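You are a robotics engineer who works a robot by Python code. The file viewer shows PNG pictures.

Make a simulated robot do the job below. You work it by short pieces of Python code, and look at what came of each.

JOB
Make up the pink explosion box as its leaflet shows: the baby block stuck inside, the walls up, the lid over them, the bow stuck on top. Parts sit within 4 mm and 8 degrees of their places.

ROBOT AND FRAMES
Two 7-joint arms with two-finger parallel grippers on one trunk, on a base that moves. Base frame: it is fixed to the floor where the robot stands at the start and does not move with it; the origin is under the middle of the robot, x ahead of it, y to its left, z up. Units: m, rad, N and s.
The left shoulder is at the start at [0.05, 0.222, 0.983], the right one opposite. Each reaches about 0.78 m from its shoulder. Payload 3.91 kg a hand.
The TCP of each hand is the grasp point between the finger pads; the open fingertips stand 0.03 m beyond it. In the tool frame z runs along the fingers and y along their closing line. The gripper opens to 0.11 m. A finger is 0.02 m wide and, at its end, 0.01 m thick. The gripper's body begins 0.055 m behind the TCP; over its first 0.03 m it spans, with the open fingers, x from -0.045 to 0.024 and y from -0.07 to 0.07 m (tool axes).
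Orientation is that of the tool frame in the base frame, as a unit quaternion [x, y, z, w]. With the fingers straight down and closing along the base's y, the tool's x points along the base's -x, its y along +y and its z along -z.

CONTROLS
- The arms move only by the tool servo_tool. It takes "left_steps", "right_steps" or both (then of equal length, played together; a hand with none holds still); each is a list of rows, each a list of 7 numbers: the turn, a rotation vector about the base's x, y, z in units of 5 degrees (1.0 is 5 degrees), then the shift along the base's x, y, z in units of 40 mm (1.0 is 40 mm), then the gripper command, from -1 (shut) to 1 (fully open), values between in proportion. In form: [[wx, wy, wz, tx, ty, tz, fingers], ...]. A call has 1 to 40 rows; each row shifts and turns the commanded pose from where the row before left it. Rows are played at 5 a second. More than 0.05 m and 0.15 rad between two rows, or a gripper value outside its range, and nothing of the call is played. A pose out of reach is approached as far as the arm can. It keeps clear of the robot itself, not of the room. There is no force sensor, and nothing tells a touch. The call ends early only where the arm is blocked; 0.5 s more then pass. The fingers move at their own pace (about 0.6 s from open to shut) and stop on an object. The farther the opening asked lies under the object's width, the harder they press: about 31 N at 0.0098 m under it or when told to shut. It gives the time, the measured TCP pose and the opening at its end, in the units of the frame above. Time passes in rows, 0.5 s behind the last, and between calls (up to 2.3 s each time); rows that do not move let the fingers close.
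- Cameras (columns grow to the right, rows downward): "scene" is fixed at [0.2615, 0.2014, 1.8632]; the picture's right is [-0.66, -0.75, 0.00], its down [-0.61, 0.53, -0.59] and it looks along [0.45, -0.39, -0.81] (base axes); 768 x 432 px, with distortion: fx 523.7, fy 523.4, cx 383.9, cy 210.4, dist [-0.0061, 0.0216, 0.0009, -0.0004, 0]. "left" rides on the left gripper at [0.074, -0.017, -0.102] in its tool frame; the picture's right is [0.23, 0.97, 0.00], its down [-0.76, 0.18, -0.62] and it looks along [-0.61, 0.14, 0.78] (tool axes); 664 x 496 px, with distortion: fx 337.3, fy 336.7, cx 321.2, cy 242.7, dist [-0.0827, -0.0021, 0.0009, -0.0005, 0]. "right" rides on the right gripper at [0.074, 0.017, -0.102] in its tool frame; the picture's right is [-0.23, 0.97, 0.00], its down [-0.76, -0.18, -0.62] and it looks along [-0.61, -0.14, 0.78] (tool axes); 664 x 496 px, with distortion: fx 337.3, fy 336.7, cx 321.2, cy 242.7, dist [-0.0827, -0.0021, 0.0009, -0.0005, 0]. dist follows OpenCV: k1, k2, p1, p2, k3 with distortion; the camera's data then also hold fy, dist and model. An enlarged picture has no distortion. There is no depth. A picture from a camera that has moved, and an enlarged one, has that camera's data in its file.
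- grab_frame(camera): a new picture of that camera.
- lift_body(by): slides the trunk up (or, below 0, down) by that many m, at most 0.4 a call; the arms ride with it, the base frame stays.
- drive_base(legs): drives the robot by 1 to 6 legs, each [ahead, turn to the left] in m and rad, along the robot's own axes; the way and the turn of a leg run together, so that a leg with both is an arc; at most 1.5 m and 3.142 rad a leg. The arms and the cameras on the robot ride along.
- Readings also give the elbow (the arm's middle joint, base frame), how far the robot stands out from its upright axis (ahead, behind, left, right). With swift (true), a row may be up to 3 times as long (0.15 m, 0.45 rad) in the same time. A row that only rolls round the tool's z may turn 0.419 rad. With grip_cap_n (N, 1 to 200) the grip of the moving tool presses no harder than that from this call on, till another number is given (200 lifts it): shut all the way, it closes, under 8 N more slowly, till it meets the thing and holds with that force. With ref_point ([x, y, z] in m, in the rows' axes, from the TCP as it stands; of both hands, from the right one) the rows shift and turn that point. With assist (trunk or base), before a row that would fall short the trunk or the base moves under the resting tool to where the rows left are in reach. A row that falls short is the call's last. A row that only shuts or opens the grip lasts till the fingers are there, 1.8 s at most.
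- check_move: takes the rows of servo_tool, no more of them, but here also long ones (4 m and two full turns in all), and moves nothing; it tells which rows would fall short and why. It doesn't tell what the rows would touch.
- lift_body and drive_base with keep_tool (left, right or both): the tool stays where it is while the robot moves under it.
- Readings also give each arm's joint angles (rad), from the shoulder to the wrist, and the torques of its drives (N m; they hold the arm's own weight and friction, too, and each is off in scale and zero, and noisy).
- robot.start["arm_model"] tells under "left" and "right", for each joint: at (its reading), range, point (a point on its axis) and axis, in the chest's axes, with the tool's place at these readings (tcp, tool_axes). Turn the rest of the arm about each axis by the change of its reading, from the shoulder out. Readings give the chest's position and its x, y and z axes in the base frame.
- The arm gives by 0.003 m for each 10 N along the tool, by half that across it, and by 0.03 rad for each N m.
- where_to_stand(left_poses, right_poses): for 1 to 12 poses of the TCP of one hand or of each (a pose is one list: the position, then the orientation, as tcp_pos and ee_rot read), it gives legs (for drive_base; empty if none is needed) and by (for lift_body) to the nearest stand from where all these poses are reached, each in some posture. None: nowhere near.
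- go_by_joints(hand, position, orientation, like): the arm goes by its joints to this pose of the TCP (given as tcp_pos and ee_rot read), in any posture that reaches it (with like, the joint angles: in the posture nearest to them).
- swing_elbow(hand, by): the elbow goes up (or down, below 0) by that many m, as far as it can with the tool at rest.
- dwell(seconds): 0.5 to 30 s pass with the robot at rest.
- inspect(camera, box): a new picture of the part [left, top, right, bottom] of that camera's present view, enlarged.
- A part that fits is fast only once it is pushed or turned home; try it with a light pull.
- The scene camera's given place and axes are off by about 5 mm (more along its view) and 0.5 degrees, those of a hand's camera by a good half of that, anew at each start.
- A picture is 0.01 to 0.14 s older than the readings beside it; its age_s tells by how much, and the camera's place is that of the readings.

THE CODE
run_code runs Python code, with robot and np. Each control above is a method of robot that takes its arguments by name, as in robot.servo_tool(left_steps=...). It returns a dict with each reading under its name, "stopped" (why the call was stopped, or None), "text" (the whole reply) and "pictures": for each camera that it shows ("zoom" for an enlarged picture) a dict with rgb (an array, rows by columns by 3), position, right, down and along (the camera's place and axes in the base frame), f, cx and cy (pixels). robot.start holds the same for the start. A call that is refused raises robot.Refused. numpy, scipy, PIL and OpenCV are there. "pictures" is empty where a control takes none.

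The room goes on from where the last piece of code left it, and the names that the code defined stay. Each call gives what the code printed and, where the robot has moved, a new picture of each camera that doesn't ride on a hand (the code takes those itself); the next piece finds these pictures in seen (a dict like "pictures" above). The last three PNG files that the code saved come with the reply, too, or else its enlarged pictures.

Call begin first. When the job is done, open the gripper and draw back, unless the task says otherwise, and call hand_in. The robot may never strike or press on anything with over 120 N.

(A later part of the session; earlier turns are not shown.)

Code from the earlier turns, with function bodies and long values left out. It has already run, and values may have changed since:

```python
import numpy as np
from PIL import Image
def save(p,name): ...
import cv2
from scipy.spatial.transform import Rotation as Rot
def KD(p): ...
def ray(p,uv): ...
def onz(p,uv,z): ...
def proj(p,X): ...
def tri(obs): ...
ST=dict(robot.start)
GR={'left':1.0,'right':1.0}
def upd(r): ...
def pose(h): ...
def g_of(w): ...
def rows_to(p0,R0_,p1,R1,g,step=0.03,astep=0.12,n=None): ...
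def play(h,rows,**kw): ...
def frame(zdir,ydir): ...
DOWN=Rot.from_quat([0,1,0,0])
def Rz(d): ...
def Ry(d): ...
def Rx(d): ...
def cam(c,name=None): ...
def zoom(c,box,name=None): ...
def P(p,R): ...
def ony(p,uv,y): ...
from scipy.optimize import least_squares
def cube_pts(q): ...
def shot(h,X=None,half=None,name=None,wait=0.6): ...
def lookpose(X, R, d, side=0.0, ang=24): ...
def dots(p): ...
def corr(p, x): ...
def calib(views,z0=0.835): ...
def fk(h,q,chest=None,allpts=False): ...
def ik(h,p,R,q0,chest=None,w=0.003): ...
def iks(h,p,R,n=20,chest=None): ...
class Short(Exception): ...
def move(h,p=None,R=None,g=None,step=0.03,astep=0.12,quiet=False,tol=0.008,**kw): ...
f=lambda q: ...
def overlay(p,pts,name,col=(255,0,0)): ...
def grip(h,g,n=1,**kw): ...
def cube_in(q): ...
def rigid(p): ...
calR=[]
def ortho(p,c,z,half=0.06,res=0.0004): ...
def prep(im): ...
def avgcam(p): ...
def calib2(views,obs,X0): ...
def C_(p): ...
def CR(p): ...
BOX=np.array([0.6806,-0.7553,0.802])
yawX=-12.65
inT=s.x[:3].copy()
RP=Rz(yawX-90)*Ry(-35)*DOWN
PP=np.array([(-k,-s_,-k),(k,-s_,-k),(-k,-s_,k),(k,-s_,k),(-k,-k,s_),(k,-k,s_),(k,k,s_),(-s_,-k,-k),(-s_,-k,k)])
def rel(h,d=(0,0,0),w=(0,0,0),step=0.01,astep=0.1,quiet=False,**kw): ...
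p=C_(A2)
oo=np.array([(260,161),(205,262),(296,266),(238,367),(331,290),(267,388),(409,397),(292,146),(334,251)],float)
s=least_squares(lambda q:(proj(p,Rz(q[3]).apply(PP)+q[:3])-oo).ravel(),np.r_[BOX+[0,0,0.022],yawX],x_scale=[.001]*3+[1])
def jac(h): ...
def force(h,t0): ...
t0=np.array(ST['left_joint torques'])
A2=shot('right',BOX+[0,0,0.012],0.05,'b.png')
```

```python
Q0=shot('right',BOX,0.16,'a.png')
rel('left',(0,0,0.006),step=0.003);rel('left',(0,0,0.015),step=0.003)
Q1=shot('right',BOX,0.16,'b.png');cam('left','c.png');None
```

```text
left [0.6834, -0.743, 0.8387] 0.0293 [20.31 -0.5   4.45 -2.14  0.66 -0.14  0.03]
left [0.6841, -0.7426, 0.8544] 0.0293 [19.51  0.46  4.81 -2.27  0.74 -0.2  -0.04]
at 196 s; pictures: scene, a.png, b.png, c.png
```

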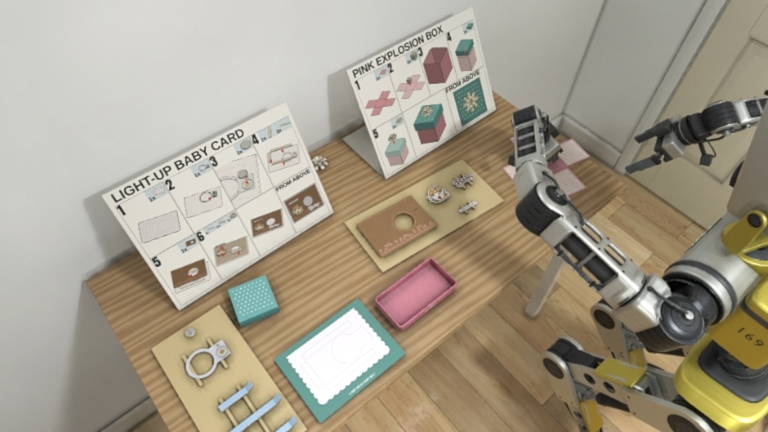

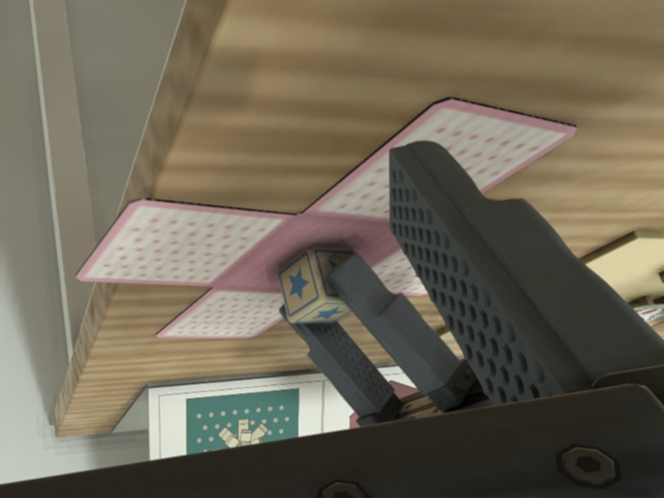

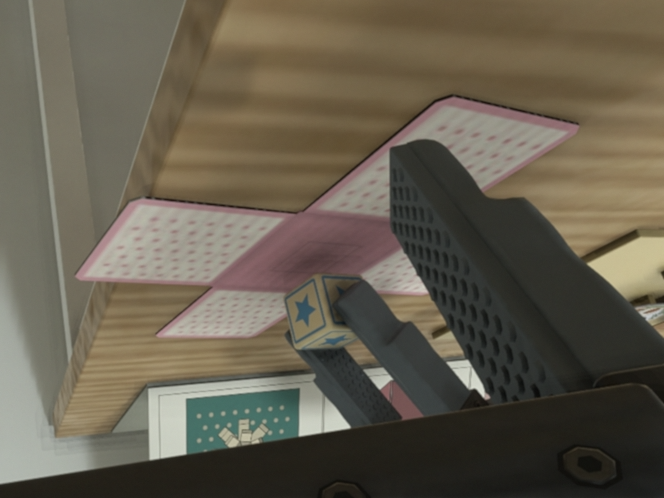

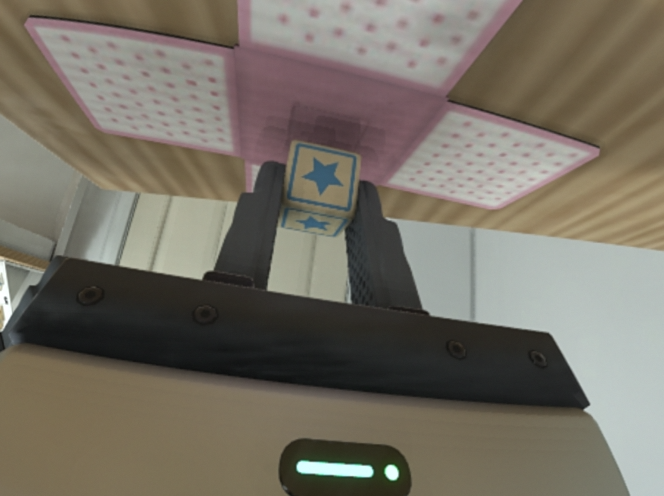

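```python
move('right',[0.52,-0.93,0.98],Rz(20)*Ry(-30)*DOWN)
move('left',[0.66,-0.68,1.0],RP)
move('left',[0.60,-0.70,1.05],Rz(-115)*Ry(-105)*DOWN)
t,R=pose('left');bp=t+R.apply(inT)
print(ST['left_joint angles'])
move('right',[0.55,-0.86,0.96],Rz(25)*Ry(-45)*DOWN,tol=0.03)
Q=shot('right',bp,0.04,'a.png');cam('right','b.png');None
```

```text
right at [ 0.5195 -0.9295  0.9803] err [-0.5  0.5  0.3] ang 0.28 gap 0.1099
left at [ 0.6606 -0.6808  1.    ] err [ 0.6 -0.8  0. ] ang 0.38 gap 0.029
left at [ 0.5986 -0.6985  1.0482] err [-1.4  1.5 -1.8] ang 0.54 gap 0.0293
[1.468, 0.546, -1.36, 1.452, 0.124, 1.079, 1.59]
right at [ 0.5504 -0.8586  0.9591] err [ 0.4  1.4 -0.9] ang 0.48 gap 0.1099
at 203 s; pictures: scene, a.png, b.png
```

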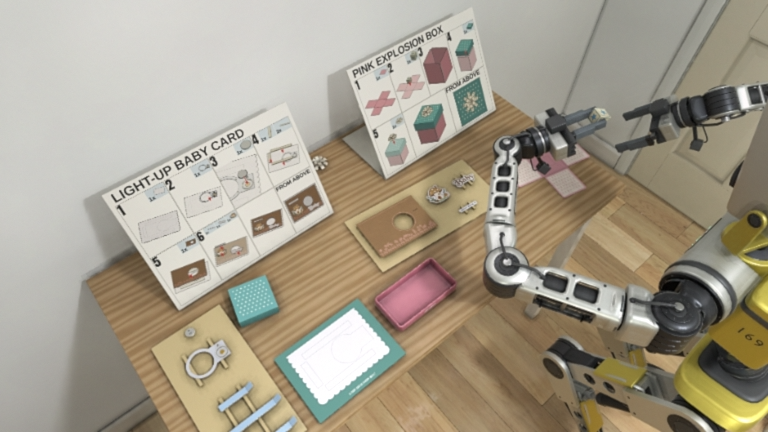

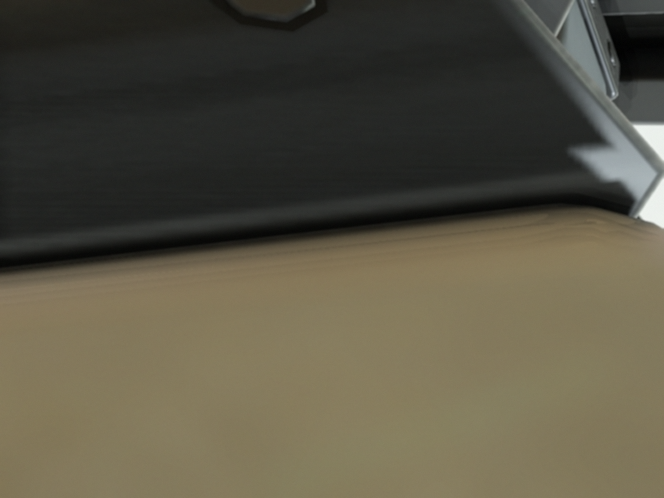

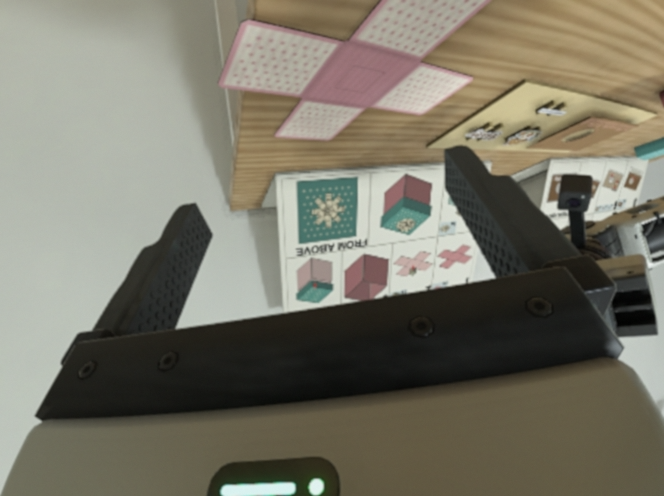

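```python
z=zoom('right',[265,160,495,325]);Image.fromarray(np.asarray(z['rgb'])[::-1,::-1].copy()).save('b.png')
Rr=Rz(20)*Ry(-30)*DOWN
move('left',[0.63,-0.69,0.95],Rz(-115)*Ry(-105)*DOWN)
t,R=pose('left');bp=t+R.apply(inT)
move('right',[0.58,-0.85,1.02],Rr)
Q=shot('right',bp,0.04,'a.png');cam('right','c.png');None
```

```text
left at [ 0.6299 -0.6897  0.9499] err [-0.1  0.3 -0.1] ang 0.27 gap 0.029
right at [ 0.5789 -0.8494  1.0198] err [-1.1  0.6 -0.2] ang 0.48 gap 0.1099
at 206 s; pictures: scene, b.png, a.png, c.png
```

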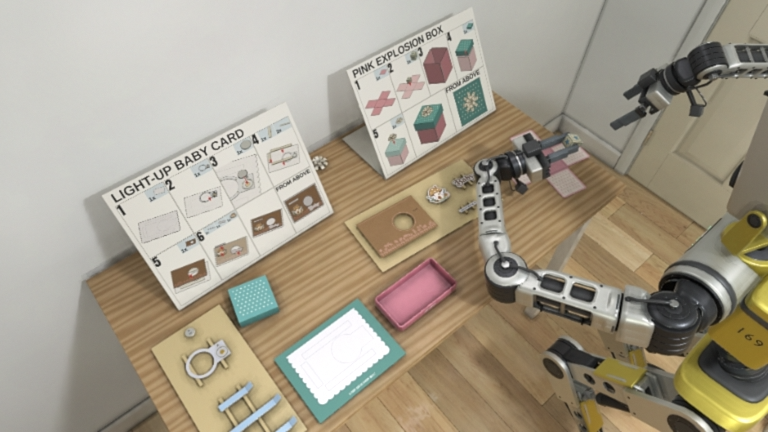

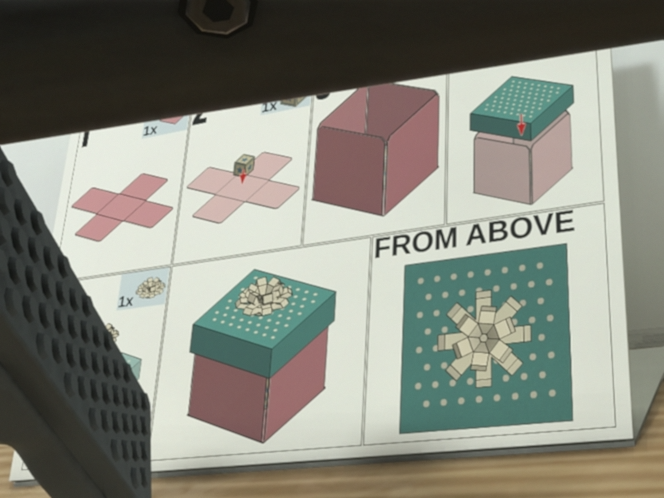

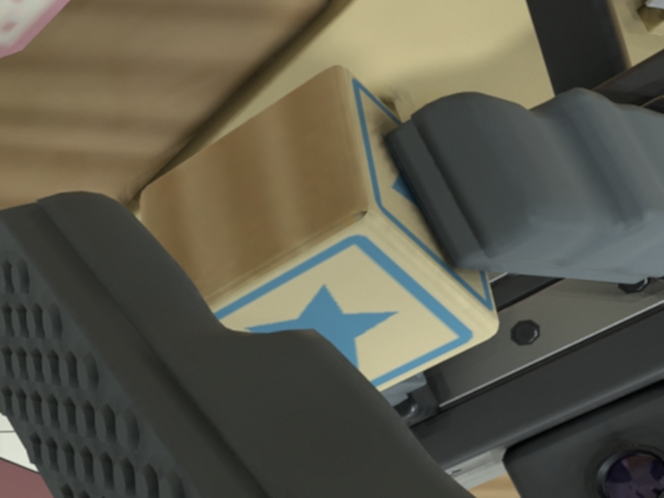

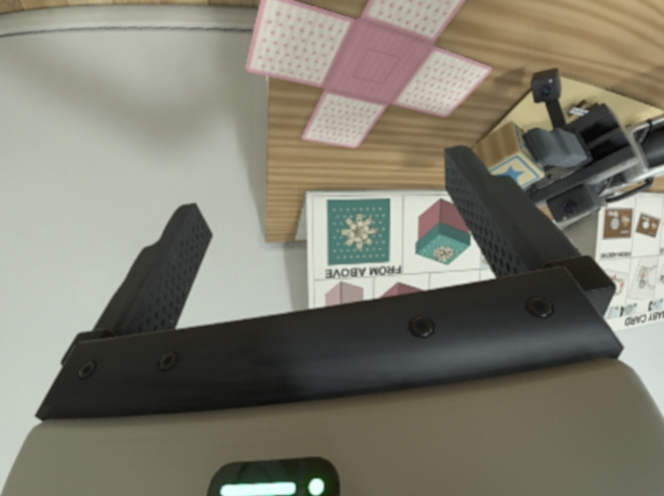

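```python
move('right',[0.57,-0.87,1.02],Rr,quiet=True)
move('left',[0.66,-0.73,0.98],Rz(-125)*Ry(-135)*DOWN)
t,R=pose('left');bp=t+R.apply(inT)
Q=shot('right',bp,0.04,'a.png');cam('right','c.png');None
```

```text
left at [ 0.6608 -0.7288  0.9796] err [ 0.8  1.2 -0.4] ang 0.5 gap 0.0292
at 208 s; pictures: scene, a.png, c.png
```

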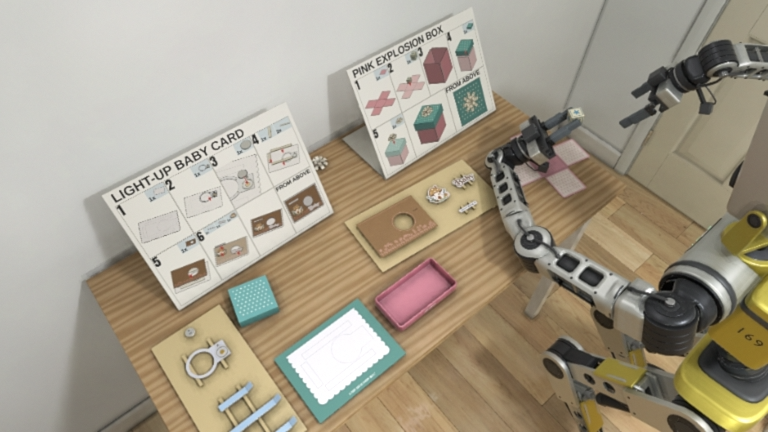

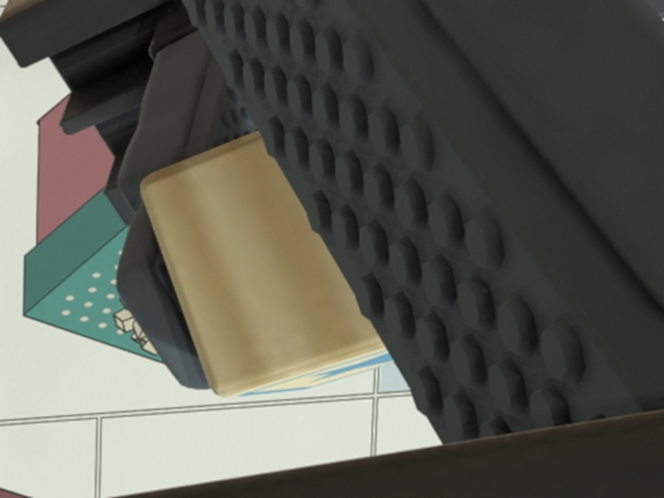

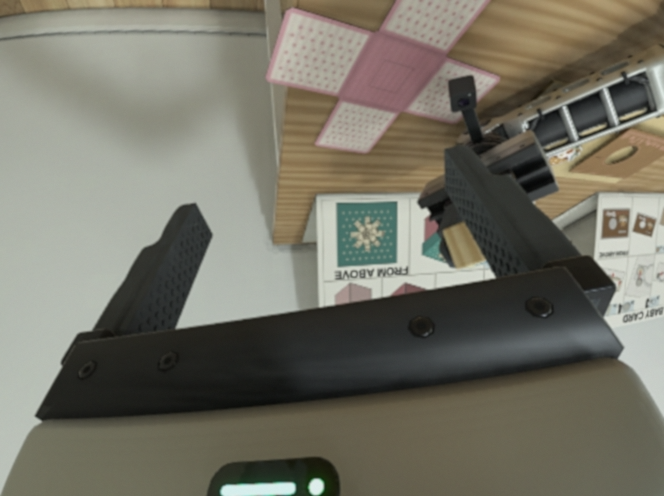

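```python
move('left',[0.64,-0.62,0.98],Rz(-110)*Ry(-70)*DOWN,quiet=True)
move('left',[0.62,-0.56,0.98],RP)
def boxfit(p,c0,yaw0,z=0.802,show=None):
    # align a rectified view with the reference view of the flat box
    refim,_,back0=ortho(C_(calR[7]),BOXREF,0.802,0.065)
    im,ok,back=ortho(C_(p),c0,z,0.065)
    m=cv2.erode((ok&(im[...,0]>85)).astype(np.uint8),np.ones((15,15),np.uint8))
    cc,H=cv2.findTransformECC(prep(refim),prep(im),np.eye(2,3,dtype=np.float32),cv2.MOTION_EUCLIDEAN,(3,100,1e-6),m,7)
    n=im.shape[0];c=np.array([(n-1)/2,(n-1)/2,1]);return back(H@c)[0],-12.65-np.degrees(np.arctan2(H[1,0],H[0,0])),cc
BOXREF=BOX.copy()
print([boxfit(calR[i],BOX,0)[0].round(4) for i in (3,4,5,6,8,9,10,11)])
res=[]
for R,d in [(Rz(-13)*DOWN,0.22),(Rz(10)*Ry(-10)*DOWN,0.22)]:
    move('right',lookpose(BOX,R,d,ang=20),R,quiet=True)
    p=shot('right',BOX,0.11,'a.png');res.append(boxfit(p,BOX,0));print(res[-1])
```

```text
left at [ 0.6192 -0.5598  0.9805] err [-0.8  0.2  0.5] ang 0.3 gap 0.0292
[array([ 0.6808, -0.755 ,  0.802 ]), array([ 0.6807, -0.7552,  0.802 ]), array([ 0.6809, -0.7551,  0.802 ]), array([ 0.6813, -0.7544,  0.802 ]), array([ 0.68  , -0.7547,  0.802 ]), array([ 0.6816, -0.7555,  0.802 ]), array([ 0.681 , -0.7552,  0.802 ]), array([ 0.6799, -0.7548,  0.802 ])]
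(array([ 0.6812, -0.7558,  0.802 ]), np.float32(-12.759991), 0.9873125432552637)
(array([ 0.6799, -0.7552,  0.802 ]), np.float32(-12.646754), 0.9892291891590438)
at 216 s; pictures: scene, a.png
```

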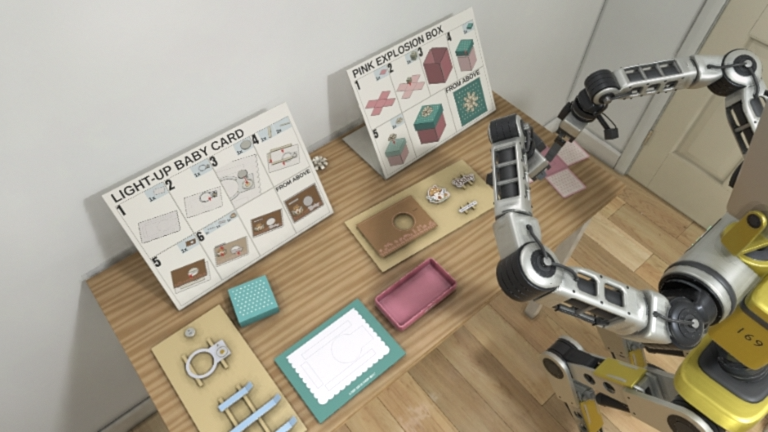

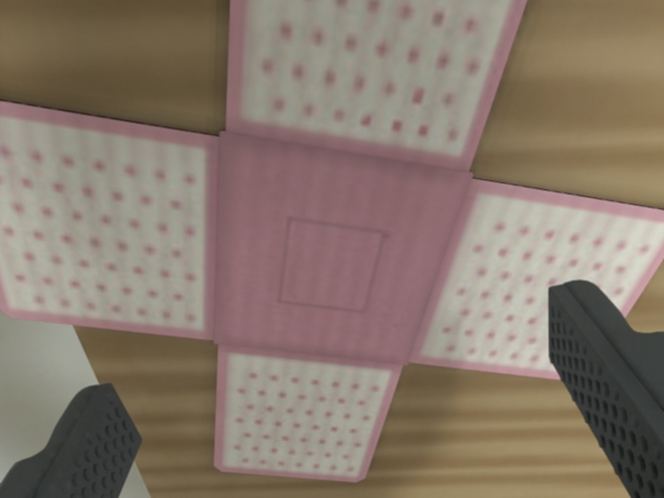

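```python
move('right',[0.56,-0.87,0.94],Rz(12)*Ry(-12)*DOWN,quiet=True)
RP=Rz(yawX-90-0.6)*Ry(-35)*DOWN
tP=BOX+[0,0,0.016]-RP.apply(inT)
move('left',tP+[0,0,0.06],RP)
move('left',tP+[0,0,0.012],RP,step=0.015)
move('left',tP+[0,0,0.003],RP,step=0.005)
A1=shot('left',BOX+[0,0,0.015],0.05,'a.png');A2=shot('right',BOX+[0,0,0.012],0.05,'b.png',wait=0)
overlay(A2,Rz(yawX).apply(PP)+BOX+[0,0,0.018],'b.png')
t,R=pose('left');print('block by left',t+R.apply(inT))
```

```text
left at [ 0.6809 -0.7426  0.8977] err [-2.  -0.5 -0.8] ang 0.33 gap 0.0292
left at [ 0.6834 -0.7413  0.8515] err [0.5 0.8 1. ] ang 0.35 gap 0.0292
left at [ 0.6842 -0.7424  0.8428] err [ 1.3 -0.3  1.3] ang 0.44 gap 0.0292
block by left [ 0.6817 -0.7559  0.8225]
at 222 s; pictures: scene, a.png, b.png
```

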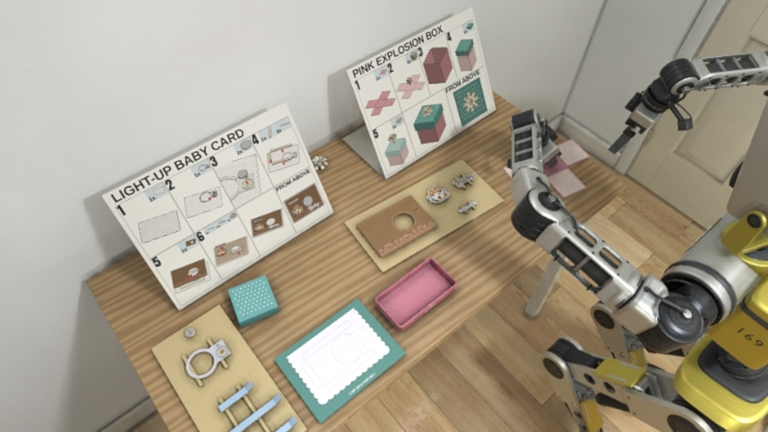

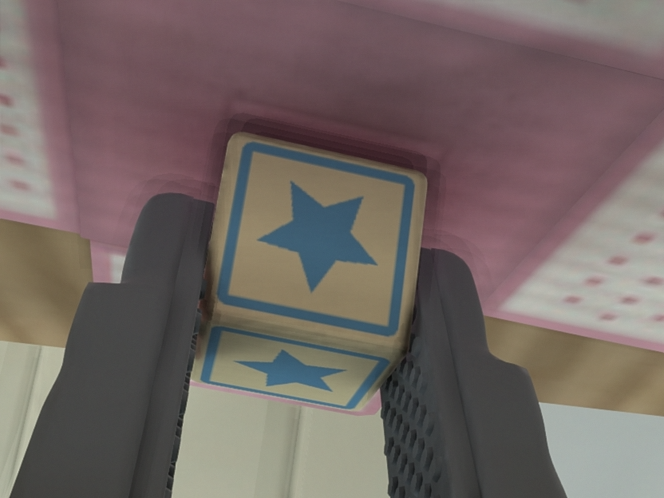

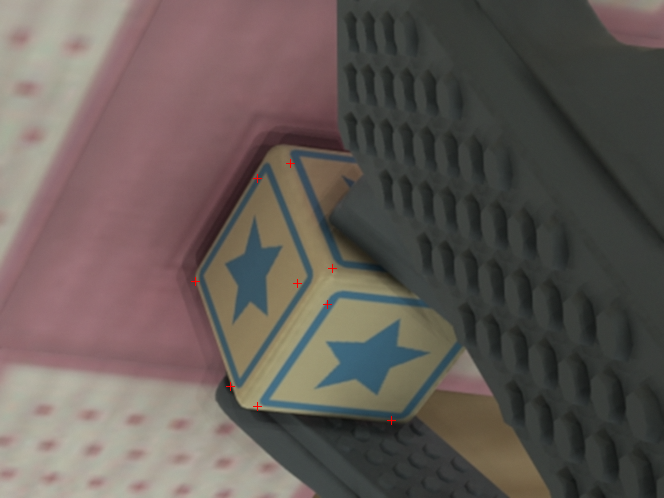

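```python
p=C_(A2)
oo=np.array([(267,171),(205,276),(306,275),(238,379),(338,300),(266,402),(398,412),(299,158),(342,260)],float)
s=least_squares(lambda q:(proj(p,Rz(q[3]).apply(PP)+q[:3])-oo).ravel(),np.r_[BOX+[0,0,0.022],yawX],x_scale=[.001]*3+[1]);print(s.x,s.fun.std())
A3=shot('right',BOX+[0,-0.02,0],0.07,'b.png',wait=0)
def sqpts(c,yaw,h,z): return Rz(yaw).apply([(-h,-h,0),(h,-h,0),(h,h,0),(-h,h,0)])+[c[0],c[1],z]
overlay(A3,np.vstack([sqpts(BOX,yawX,0.04,0.802),sqpts(BOX,yawX,0.0164,0.802)]),'b.png')
overlay(A1,np.vstack([sqpts(BOX,yawX,0.04,0.802),sqpts(BOX,yawX,0.0164,0.802)]),'a.png')
```

```text
[  0.6804  -0.7537   0.819  -12.8059] 1.3743374771054369
at 222 s; pictures: b.png, a.png
```

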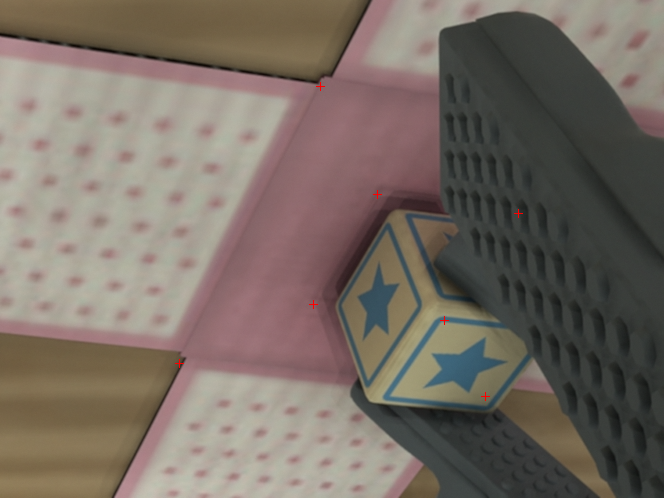

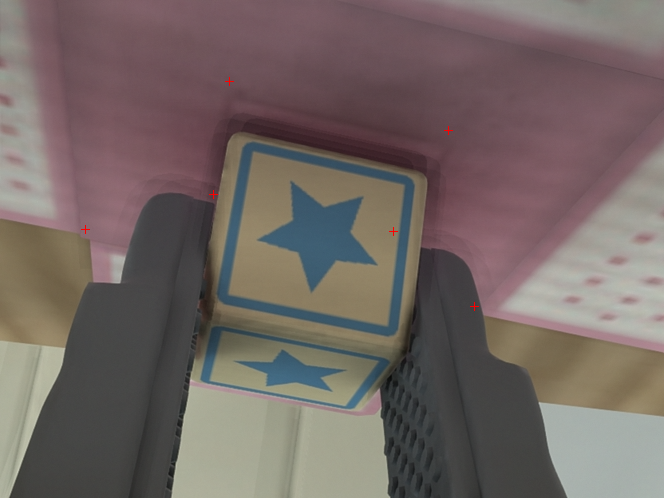

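```python
rel('left',(-0.0012,-0.0008,-0.001),grip_cap_n=35)
t0=np.array(ST['left_joint torques'])
for i in range(8):
    rel('left',(0,0,-0.0015),quiet=True);F=force('left',t0);print(ST['left_tcp_pos'],F)
    if F[2]<-19: break
upd(robot.dwell(seconds=3));print(force('left',t0))
A1=shot('left',BOX+[0,0,0.015],0.05,'a.png');A2=shot('right',BOX+[0,0,0.012],0.05,'b.png',wait=0)
```

```text
left [0.6832, -0.7435, 0.8406] 0.0287 [20.81  0.02  5.01 -1.58  0.74 -0.25  0.01]
[0.682, -0.7432, 0.8393] [ 0.1722 -0.2632 -1.521 ]
[0.682, -0.7427, 0.8377] [ 1.0514  0.2381 -2.179 ]
[0.682, -0.7426, 0.8376] [ 1.2701 -0.6679 -6.0238]
[0.682, -0.7426, 0.8376] [ 2.4525 -2.2222 -8.4437]
[0.6821, -0.7425, 0.8373] [  1.7215  -1.3366 -10.9062]
[0.6821, -0.7425, 0.8373] [  2.9814  -2.5047 -13.9566]
[0.6821, -0.7424, 0.8375] [  4.4639  -4.4506 -17.9882]
[0.6821, -0.7424, 0.8375] [  4.2544  -4.1176 -19.3992]
[  3.5804  -3.1447 -18.2188]
at 230 s; pictures: scene, a.png, b.png
```

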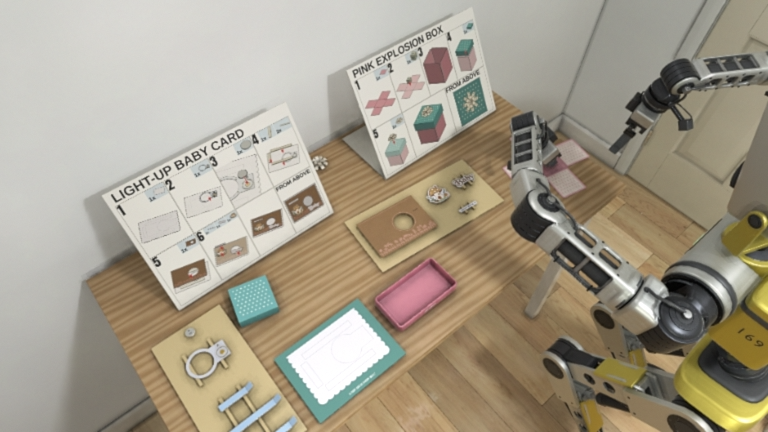

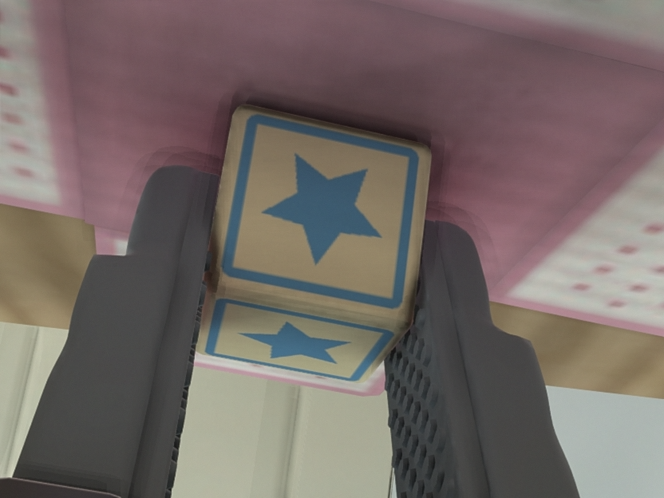

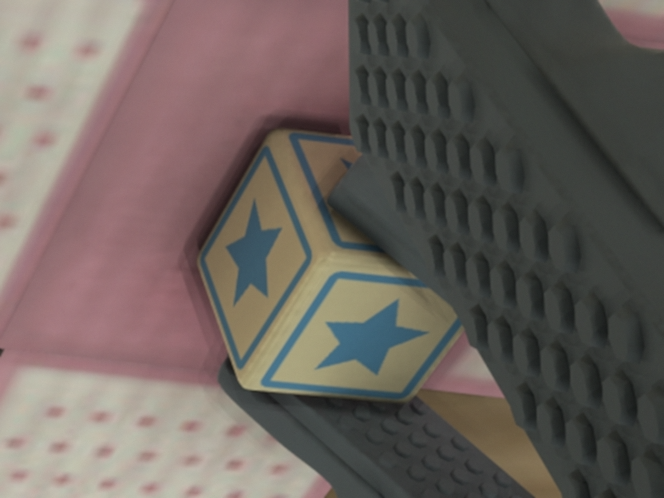

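```python
rel('left',(0,0,0.0075),step=0.003);print(force('left',t0))
grip('left',g_of(0.055),3)
upd(robot.dwell(seconds=1.5))
t,R=pose('left')
move('left',t+[0,0.02,0.07],R,step=0.015)
move('right',[0.55,-0.92,0.98],Rz(12)*Ry(-12)*DOWN,quiet=True)
RV=Rz(yawX-90)*DOWN
move('left',lookpose(BOX,RV,0.21,ang=20),RV)
A1=shot('left',BOX+[0,0,0.01],0.08,'a.png');print(ST['left_joint angles'])
```

```text
left [0.6822, -0.7425, 0.8376] 0.0287 [18.91 -0.23  3.81 -1.35 -0.04 -0.15  0.05]
[ 0.7974 -0.6055 -4.201 ]
left gap 0.0548 [0.6826, -0.7418, 0.8372]
left at [ 0.681  -0.722   0.9076] err [-1.6 -0.1  0.5] ang 0.0 gap 0.0548
left at [ 0.681  -0.7564  0.8972] err [ 0.9  1.  -0.1] ang 0.46 gap 0.0548
[1.969, -0.26, -2.039, 0.677, -0.892, 1.555, 2.204]
at 238 s; pictures: scene, a.png
```

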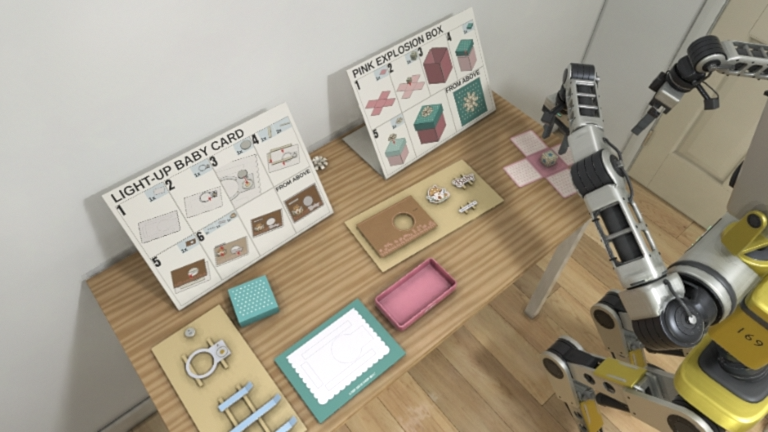

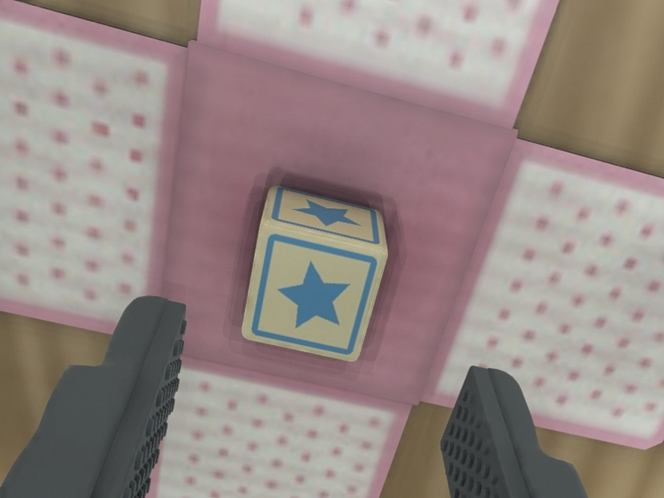

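```python
p=C_(A1)
bc=np.array([onz(p,uv,0.8025) for uv in [(189,41),(518,130),(419,404)]]);cb=(bc[0]+bc[2])/2
tc=np.array([onz(p,uv,0.8325) for uv in [(274,240),(370,263),(348,349),(257,329)]]);print(cb,tc.mean(0),np.linalg.norm(tc-np.roll(tc,1,0),axis=1),np.linalg.norm(bc[0]-bc[1]))
e=tc-np.roll(tc,1,0);print(np.degrees(np.arctan2(e[:,1],e[:,0]))%90-90)
tG=np.r_[BOX[:2],0.8025+0.012+0.03]
move('left',tG+[0,0,0.03],RV);move('left',tG,RV,step=0.01)
grip('left',-1,3,grip_cap_n=12)
Q0=shot('right',BOX,0.14,'a.png')
t0=np.array(ST['left_joint torques'])
for i in range(4):
    rel('left',(0,0,0.002),quiet=True);print(ST['left_tcp_pos'],force('left',t0))
Q1=shot('right',BOX,0.14,'b.png');cam('left','c.png');None
```

```text
[ 0.6799 -0.756   0.8025] [ 0.6784 -0.7566  0.8325] [0.0225 0.0226 0.0225 0.023 ] 0.0805455648093248
[-12.9117 -13.1459 -11.8772 -13.0198]
left at [ 0.6803 -0.7558  0.8751] err [-0.3 -0.5  0.6] ang 0.19 gap 0.0548
left at [ 0.6816 -0.7548  0.8434] err [ 1.   0.5 -1.1] ang 0.19 gap 0.0548
left gap 0.0293 [0.6817, -0.7549, 0.8433]
[0.6812, -0.7555, 0.8466] [ 0.1402 -0.4603  0.9866]
[0.6801, -0.7571, 0.8489] [-0.3517  0.6722  0.2749]
[0.6795, -0.7552, 0.85] [ 0.2185 -0.7139  0.9102]
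[0.6814, -0.756, 0.8519] [ 0.1973 -0.6333  0.7667]
at 245 s; pictures: scene, a.png, b.png, c.png
```

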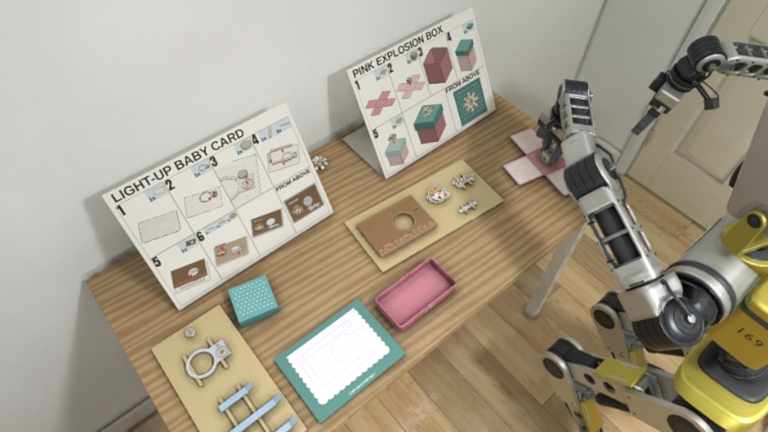

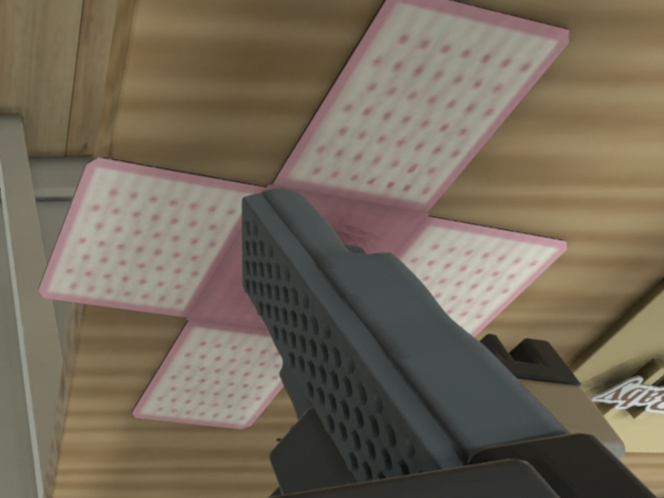

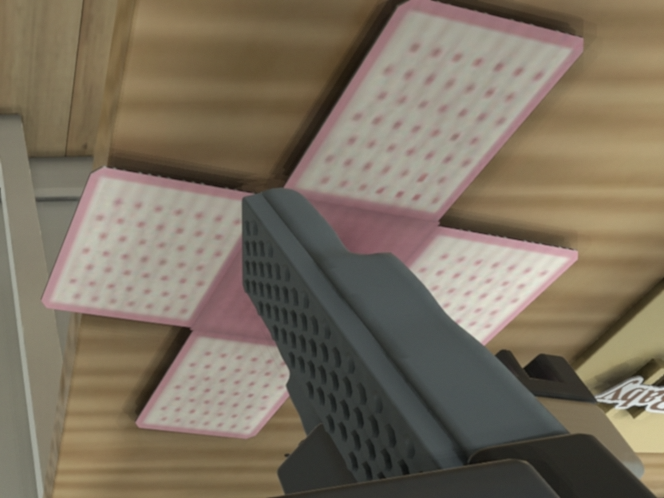

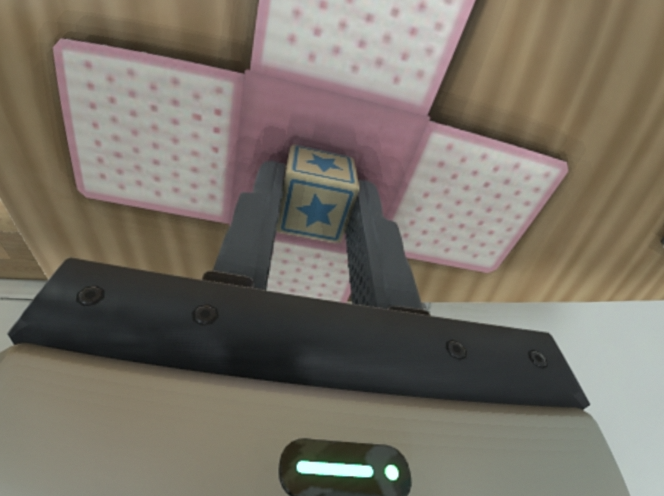

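```python
inB=np.array([0.0,0.0015,0.041])
grip('left',-1,1,grip_cap_n=20)
move('right',[0.52,-0.98,0.98],Rz(15)*Ry(-20)*DOWN,quiet=True)
move('left',[0.67,-0.74,0.93],RV,step=0.015)
HC=np.array([0.63,-0.68,0.95]);RH=Rz(-120)*DOWN
move('left',HC-RH.apply(inB),RH,step=0.015,astep=0.08)
RF=Rz(60)*Ry(-90)*DOWN;u=RF.apply([0,0,1]);print(u,RF.apply([1,0,0]))
def tipT(out,up): return HC-u*(0.04+out+0.03)+[0,0,up-0.01]   # upper tip edge at 'out' from the hinge, 'up' above it
q=np.array(ST['right_joint angles'])
for t in (tipT(0.12,-0.015),tipT(0.06,-0.015),tipT(0.0,0.06)):
    q,e,a,mg=ik('right',t,RF,q);print(t,q.round(2),round(e,4),round(mg,2))
print(ST['left_joint angles'])
p0,R0_=pose('right');print(robot.check_move(right_steps=rows_to(p0,R0_,tipT(0.12,-0.015),RF,-0.5))['text'])
```

```text
left gap 0.0291 [0.6814, -0.7562, 0.8518]
left at [ 0.6702 -0.7392  0.9302] err [0.2 0.8 0.2] ang 0.19 gap 0.0291
left at [ 0.6275 -0.6798  0.9911] err [-1.2 -0.5  0.1] ang 0.36 gap 0.0291
[ 0.5    0.866 -0.   ] [-0. -0. -1.]
[ 0.535  -0.8445  0.925 ] [ 0.65  1.57 -0.88  2.36 -2.78 -0.31 -2.12] 0.0 0.08
[ 0.565  -0.7926  0.925 ] [ 1.31  1.33 -1.51  2.32 -2.4  -0.12 -2.5 ] 0.0 0.2
[ 0.595  -0.7406  1.    ] [ 1.52  1.1  -1.43  2.24 -2.27  0.12 -2.4 ] 0.0 0.27
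[2.25, 0.089, -1.946, 1.176, -0.845, 1.599, 2.037]
right hand would fall short: row 8, 9, 10, 11, 12 (row 8: joint 1, 3, 7 at its end (1 is at the shoulder); short by 0.01 m and 0.122 rad; another posture of the arm reaches the last pose; with assist the robot looks for a place from which the rows are in reach)
at 250 s; pictures: scene
```

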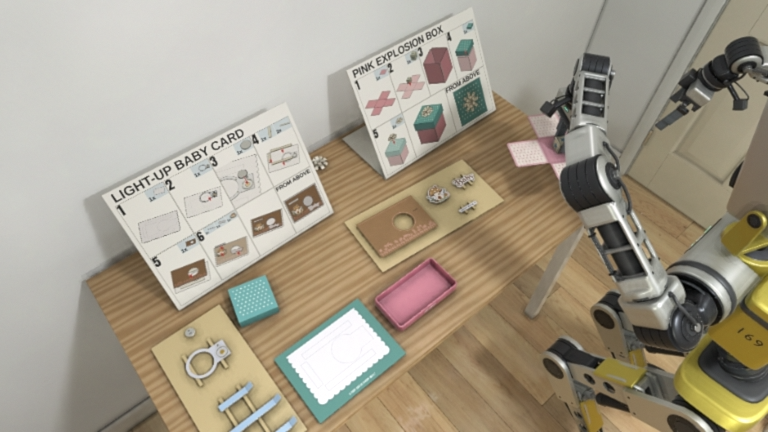

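```python
print(ST['right_joint angles'])
def track(h,wps,q=None,chest=None):
    q=np.array(ST[h+'_joint angles']) if q is None else q;p0,R0_=pose(h);worst=9;out=[]
    for p1,R1 in wps:
        n=max(2,int(max(np.linalg.norm(p1-p0)/0.03,(R1*R0_.inv()).magnitude()/0.15)));w=(R1*R0_.inv()).as_rotvec()
        for i in range(1,n+1):
            q,e,a,mg=ik(h,p0+(p1-p0)*i/n,Rot.from_rotvec(w*i/n)*R0_,q,chest);worst=min(worst,mg if e<0.002 and a<0.02 else -1)
        out.append(q.round(2).tolist());p0,R0_=np.array(p1),R1
    return round(worst,2),out
def chk(h,wps):
    p0,R0_=pose(h);rows=[]
    for p1,R1 in wps:
        rows+=rows_to(p0,R0_,p1,R1,GR[h],step=1,astep=3.2);p0,R0_=np.array(p1),R1
    return robot.check_move(**{h+'_steps':[[float(x) for x in r] for r in rows]})['text']
for yaw in (90,75,60):
  for roll in (0,-45,-90,-135):
    RF=Rz(yaw-90)*Rx(90)*DOWN*Rz(roll);u=RF.apply([0,0,1])
    w=[(tipT(0.12,-0.015),RF),(tipT(0.06,-0.015),RF),(tipT(0.0,0.06),RF)]
    print(yaw,roll,RF.apply([1,0,0]).round(1),track('right',w),chk('right',w)[:90])
```

```text
[2.489, 1.319, -1.901, 2.114, -1.26, 1.635, -2.609]
90 0 [-1.  0.  0.] (np.float64(0.34), [[0.65, 0.61, -0.14, 1.51, -0.94, 1.5, -2.62], [0.65, 0.51, -0.21, 1.61, -1.05, 1.39, -2.56], [0.86, 0.47, -0.35, 1.67, -1.09, 1.23, -2.35]]) every row is in reach
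90 -45 [-0.7 -0.  -0.7] (-1, [[0.71, 0.09, 0.43, 1.59, -1.51, 1.99, -2.98], [0.67, 0.02, 0.29, 1.68, -1.57, 1.87, -2.98], [0.81, -0.01, 0.13, 1.69, -1.57, 1.71, -2.98]]) right hand would fall short: row 1, 2, 3 (row 1: joint 6, 7 at its end (1 is at the should
90 -90 [-0. -0. -1.] (-1, [[1.86, 1.03, -2.16, 1.51, -2.83, -1.2, -1.93], [1.87, 0.93, -2.17, 1.61, -2.74, -1.04, -2.0], [2.04, 0.82, -2.16, 1.67, -2.63, -0.9, -1.9]]) right hand would fall short: row 1, 2, 3 (row 1: joint 7 at its end (1 is at the shoulder)
90 -135 [ 0.7 -0.  -0.7] (-1, [[-1.02, 2.28, 0.51, 1.51, -2.52, -1.31, -2.94], [-1.06, 2.35, 0.62, 1.61, -2.47, -1.14, -2.97], [-0.97, 2.4, 0.77, 1.67, -2.44, -0.97, -2.82]]) right hand would fall short: row 1, 2, 3 (row 1: joint 7 at its end (1 is at the shoulder)
75 0 [-1.   0.3  0. ] (np.float64(0.35), [[0.31, 0.6, 0.11, 1.96, -1.14, 1.26, -2.4], [0.4, 0.55, -0.08, 1.99, -1.26, 1.12, -2.35], [0.75, 0.61, -0.38, 1.98, -1.32, 0.91, -2.09]]) every row is in reach
75 -45 [-0.7  0.2 -0.7] (-1, [[0.51, 0.02, 0.5, 1.98, -1.57, 1.88, -2.98], [0.43, 0.16, 0.19, 2.01, -1.57, 1.53, -2.98], [0.7, 0.46, -0.24, 1.98, -1.44, 1.06, -2.84]]) right hand would fall short: row 1, 2 (row 1: joint 7 at its end (1 is at the shoulder); s
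75 -90 [-0. -0. -1.] (-1, [[-0.67, 2.11, 0.21, 1.96, -2.36, -0.95, -2.38], [-0.85, 2.21, 0.44, 1.99, -2.2, -0.82, -2.48], [-0.81, 2.31, 0.67, 1.98, -2.12, -0.64, -2.34]]) right hand would fall short: row 1, 2, 3 (row 1: joint 7 at its end (1 is at the shoulder)
75 -135 [ 0.7 -0.2 -0.7] (-1, [[-0.8, 1.95, 0.45, 1.96, -2.58, -0.84, -2.98], [-1.13, 2.02, 0.85, 1.99, -2.57, -0.64, -2.98], [-0.94, 2.22, 0.86, 1.98, -2.31, -0.53, -2.98]]) right hand would fall short: row 1, 2, 3 (row 1: joint 7 at its end (1 is at the shoulder)
60 0 [-0.9  0.5  0. ] (np.float64(0.16), [[0.0, 0.64, 0.23, 2.36, -1.39, 0.94, -2.18], [0.26, 0.9, -0.24, 2.32, -1.5, 0.54, -2.04], [0.93, 0.93, -0.75, 2.24, -1.84, 0.45, -1.44]]) right hand would fall short: row 1, 2, 3 (row 1: joint 3, 7 at its end (1 is at the should
60 -45 [-0.6  0.4 -0.7] (-1, [[2.42, 1.64, -2.55, 2.48, -1.08, 0.08, -2.98], [1.49, 1.33, -1.7, 2.32, -2.17, -0.16, -1.92], [1.26, 1.06, -1.14, 2.24, -1.95, 0.23, -2.0]]) right hand would fall short: row 1, 2, 3 (row 1: joint 3, 7 at its end (1 is at the should
60 -90 [-0.  0. -1.] (-1, [[-0.27, 1.73, -0.03, 2.36, -2.35, -0.4, -2.51], [-1.13, 1.88, 0.86, 2.31, -1.84, -0.3, -2.98], [-0.54, 2.48, 0.4, 2.24, -1.29, -0.69, -2.98]]) right hand would fall short: row 1, 2, 3 (row 1: joint 1, 3, 7 at its end (1 is at the sho
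60 -135 [ 0.6 -0.4 -0.7] (-1, [[0.45, 1.57, -0.68, 2.36, -2.78, -0.31, -2.9], [1.13, 1.32, -1.31, 2.32, -2.76, -0.1, -2.93], [1.63, 1.1, -1.56, 2.24, -2.64, 0.08, -2.79]]) right hand would fall short: row 1, 2, 3 (row 1: joint 4, 7 at its end (1 is at the should
at 250 s; pictures: scene
```

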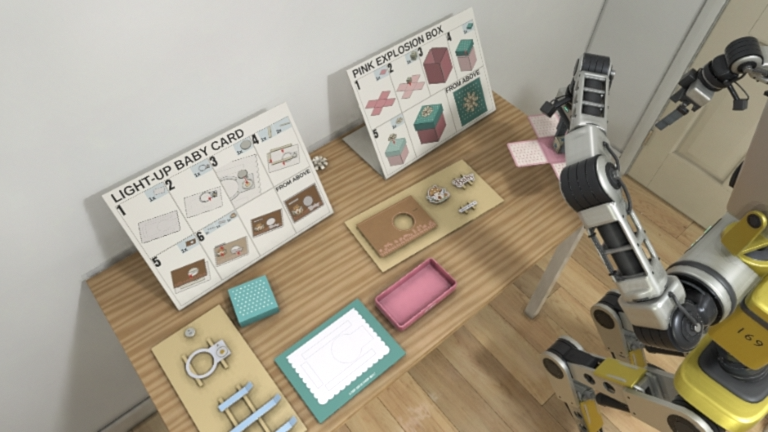

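```python
YW=80
RH=Rz(YW-180)*DOWN
move('left',HC-RH.apply(inB),RH,step=0.015,astep=0.08)
RF=Rz(YW-90)*Rx(90)*DOWN;u=RF.apply([0,0,1])
move('right',tipT(0.13,-0.012),RF,g=-1)
move('right',tipT(0.066,-0.012),RF,step=0.015)
Q0=shot('right',name='a.png');Q1=shot('left',name='b.png',wait=0);print(ST['right_joint angles'],ST['right_elbow'])
```

```text
left at [ 0.6289 -0.6795  0.9912] err [0.4 0.2 0.2] ang 0.29 gap 0.0291
right at [ 0.5964 -0.8773  0.9283] err [ 1.1 -0.3  0.3] ang 0.51 gap 0.0
right at [ 0.6047 -0.813   0.9273] err [-1.7  0.9 -0.7] ang 0.43 gap 0.0
[0.724, 0.998, -0.651, 1.864, -0.611, 0.84, -2.782] [0.3315, -1.1422, 0.8615]
at 257 s; pictures: scene, a.png, b.png
```

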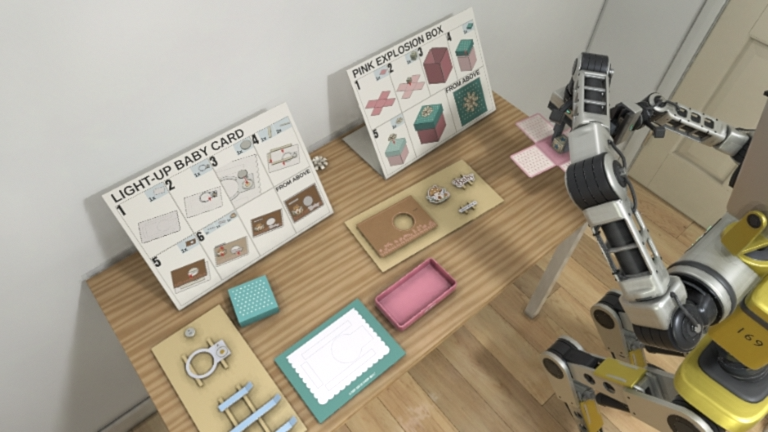

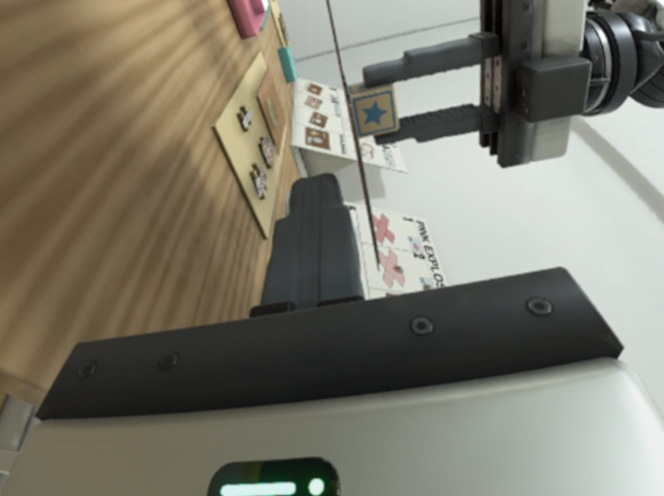

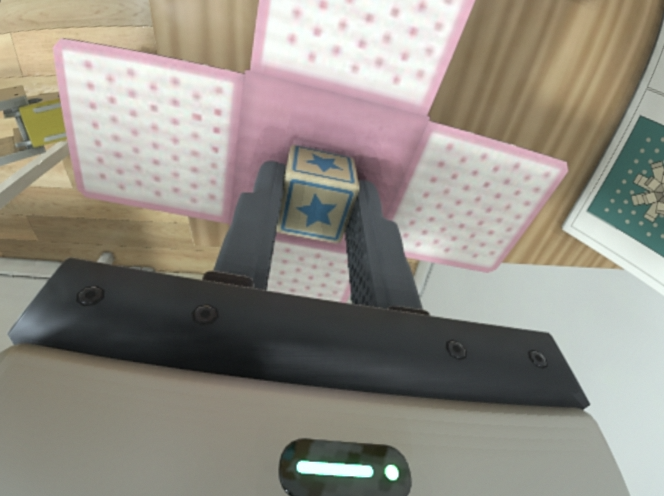

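```python
def path(h,pts,R=None,step=0.008,**kw):
    p0,R0_=pose(h);rows=[]
    for i,p1 in enumerate(pts):
        R1=R if isinstance(R,Rot) else (R0_ if R is None else R[i])
        rows+=rows_to(p0,R0_,np.array(p1),R1,GR[h],step,0.08);p0,R0_=np.array(p1),R1
    r=play(h,rows,**kw)
    e=(pose(h)[0]-p0)*1000;print(h,'end',pose(h)[0],'err',e.round(1))
    if r.get('stopped') or 'out of reach' in r['text']: print(r['text']);raise Short()
def arc(a0,a1,r=0.064):
    return [tipT(r*np.cos(a),r*np.sin(a)) for a in np.radians(np.linspace(a0,a1,int(abs(a1-a0)/6)+2))]
t0=np.array(ST['right_joint torques'])
path('right',arc(-8,45),RF);print(force('right',t0))
Q0=shot('right',name='a.png')
path('right',[tipT(0.085,0.02),tipT(0.11,0.0)],RF)
Q1=shot('right',name='b.png',wait=1.5);Q2=shot('left',name='c.png',wait=0)
```

```text
right end [ 0.6107 -0.7929  0.9834] err [ 0.7  0.6 -1.9]
[4.797  5.2778 1.7141]
right end [ 0.5993 -0.8572  0.9406] err [0.6 0.1 0.6]
at 264 s; pictures: scene, a.png, b.png, c.png
```

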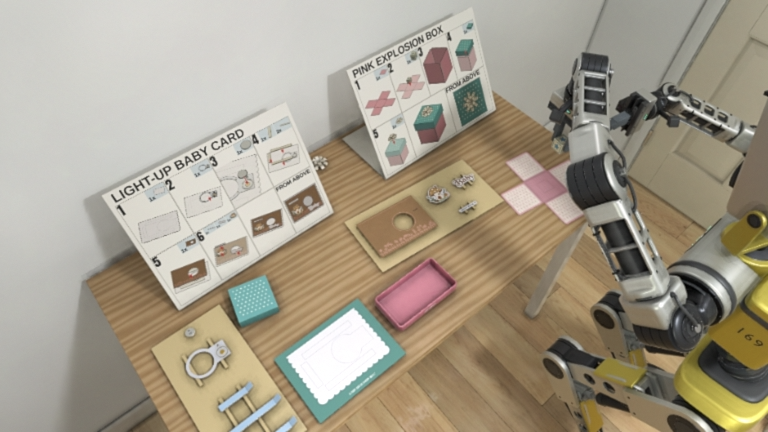

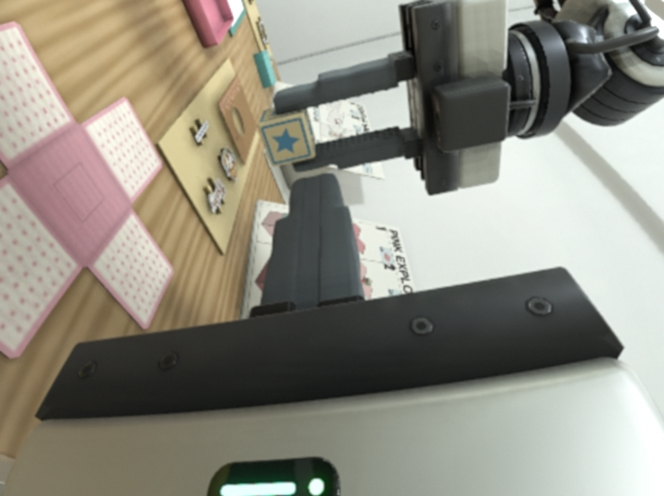

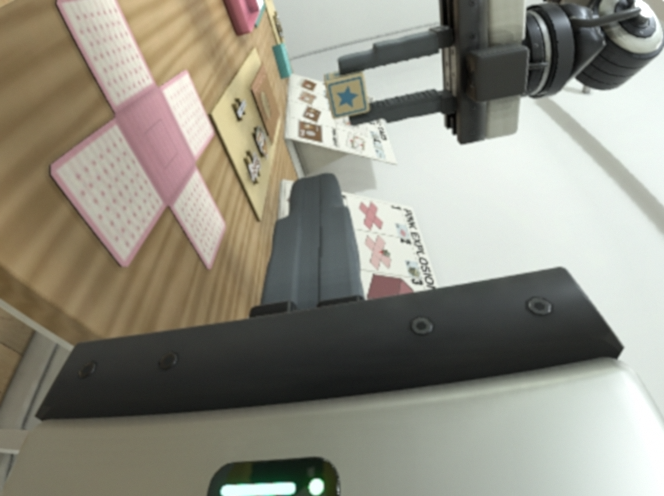

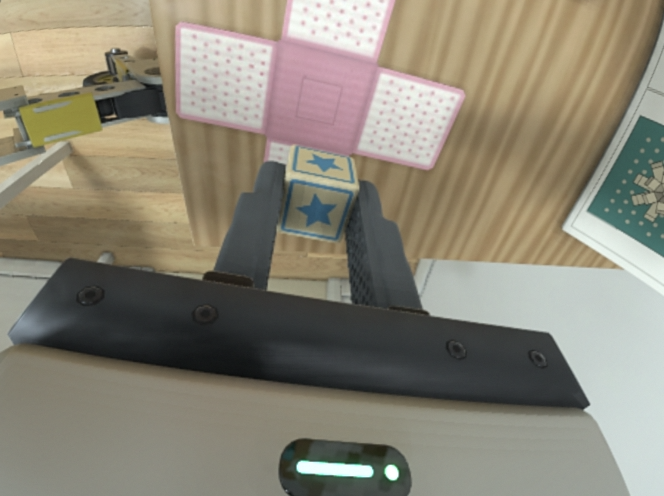

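```python
Q=shot('right',[0.63,-0.68,0.802],0.15,'b.png',wait=0)
Q2=shot('left',[0.63,-0.68,0.802],0.15,'a.png',wait=0)
```

```text
at 264 s; pictures: b.png, a.png
```

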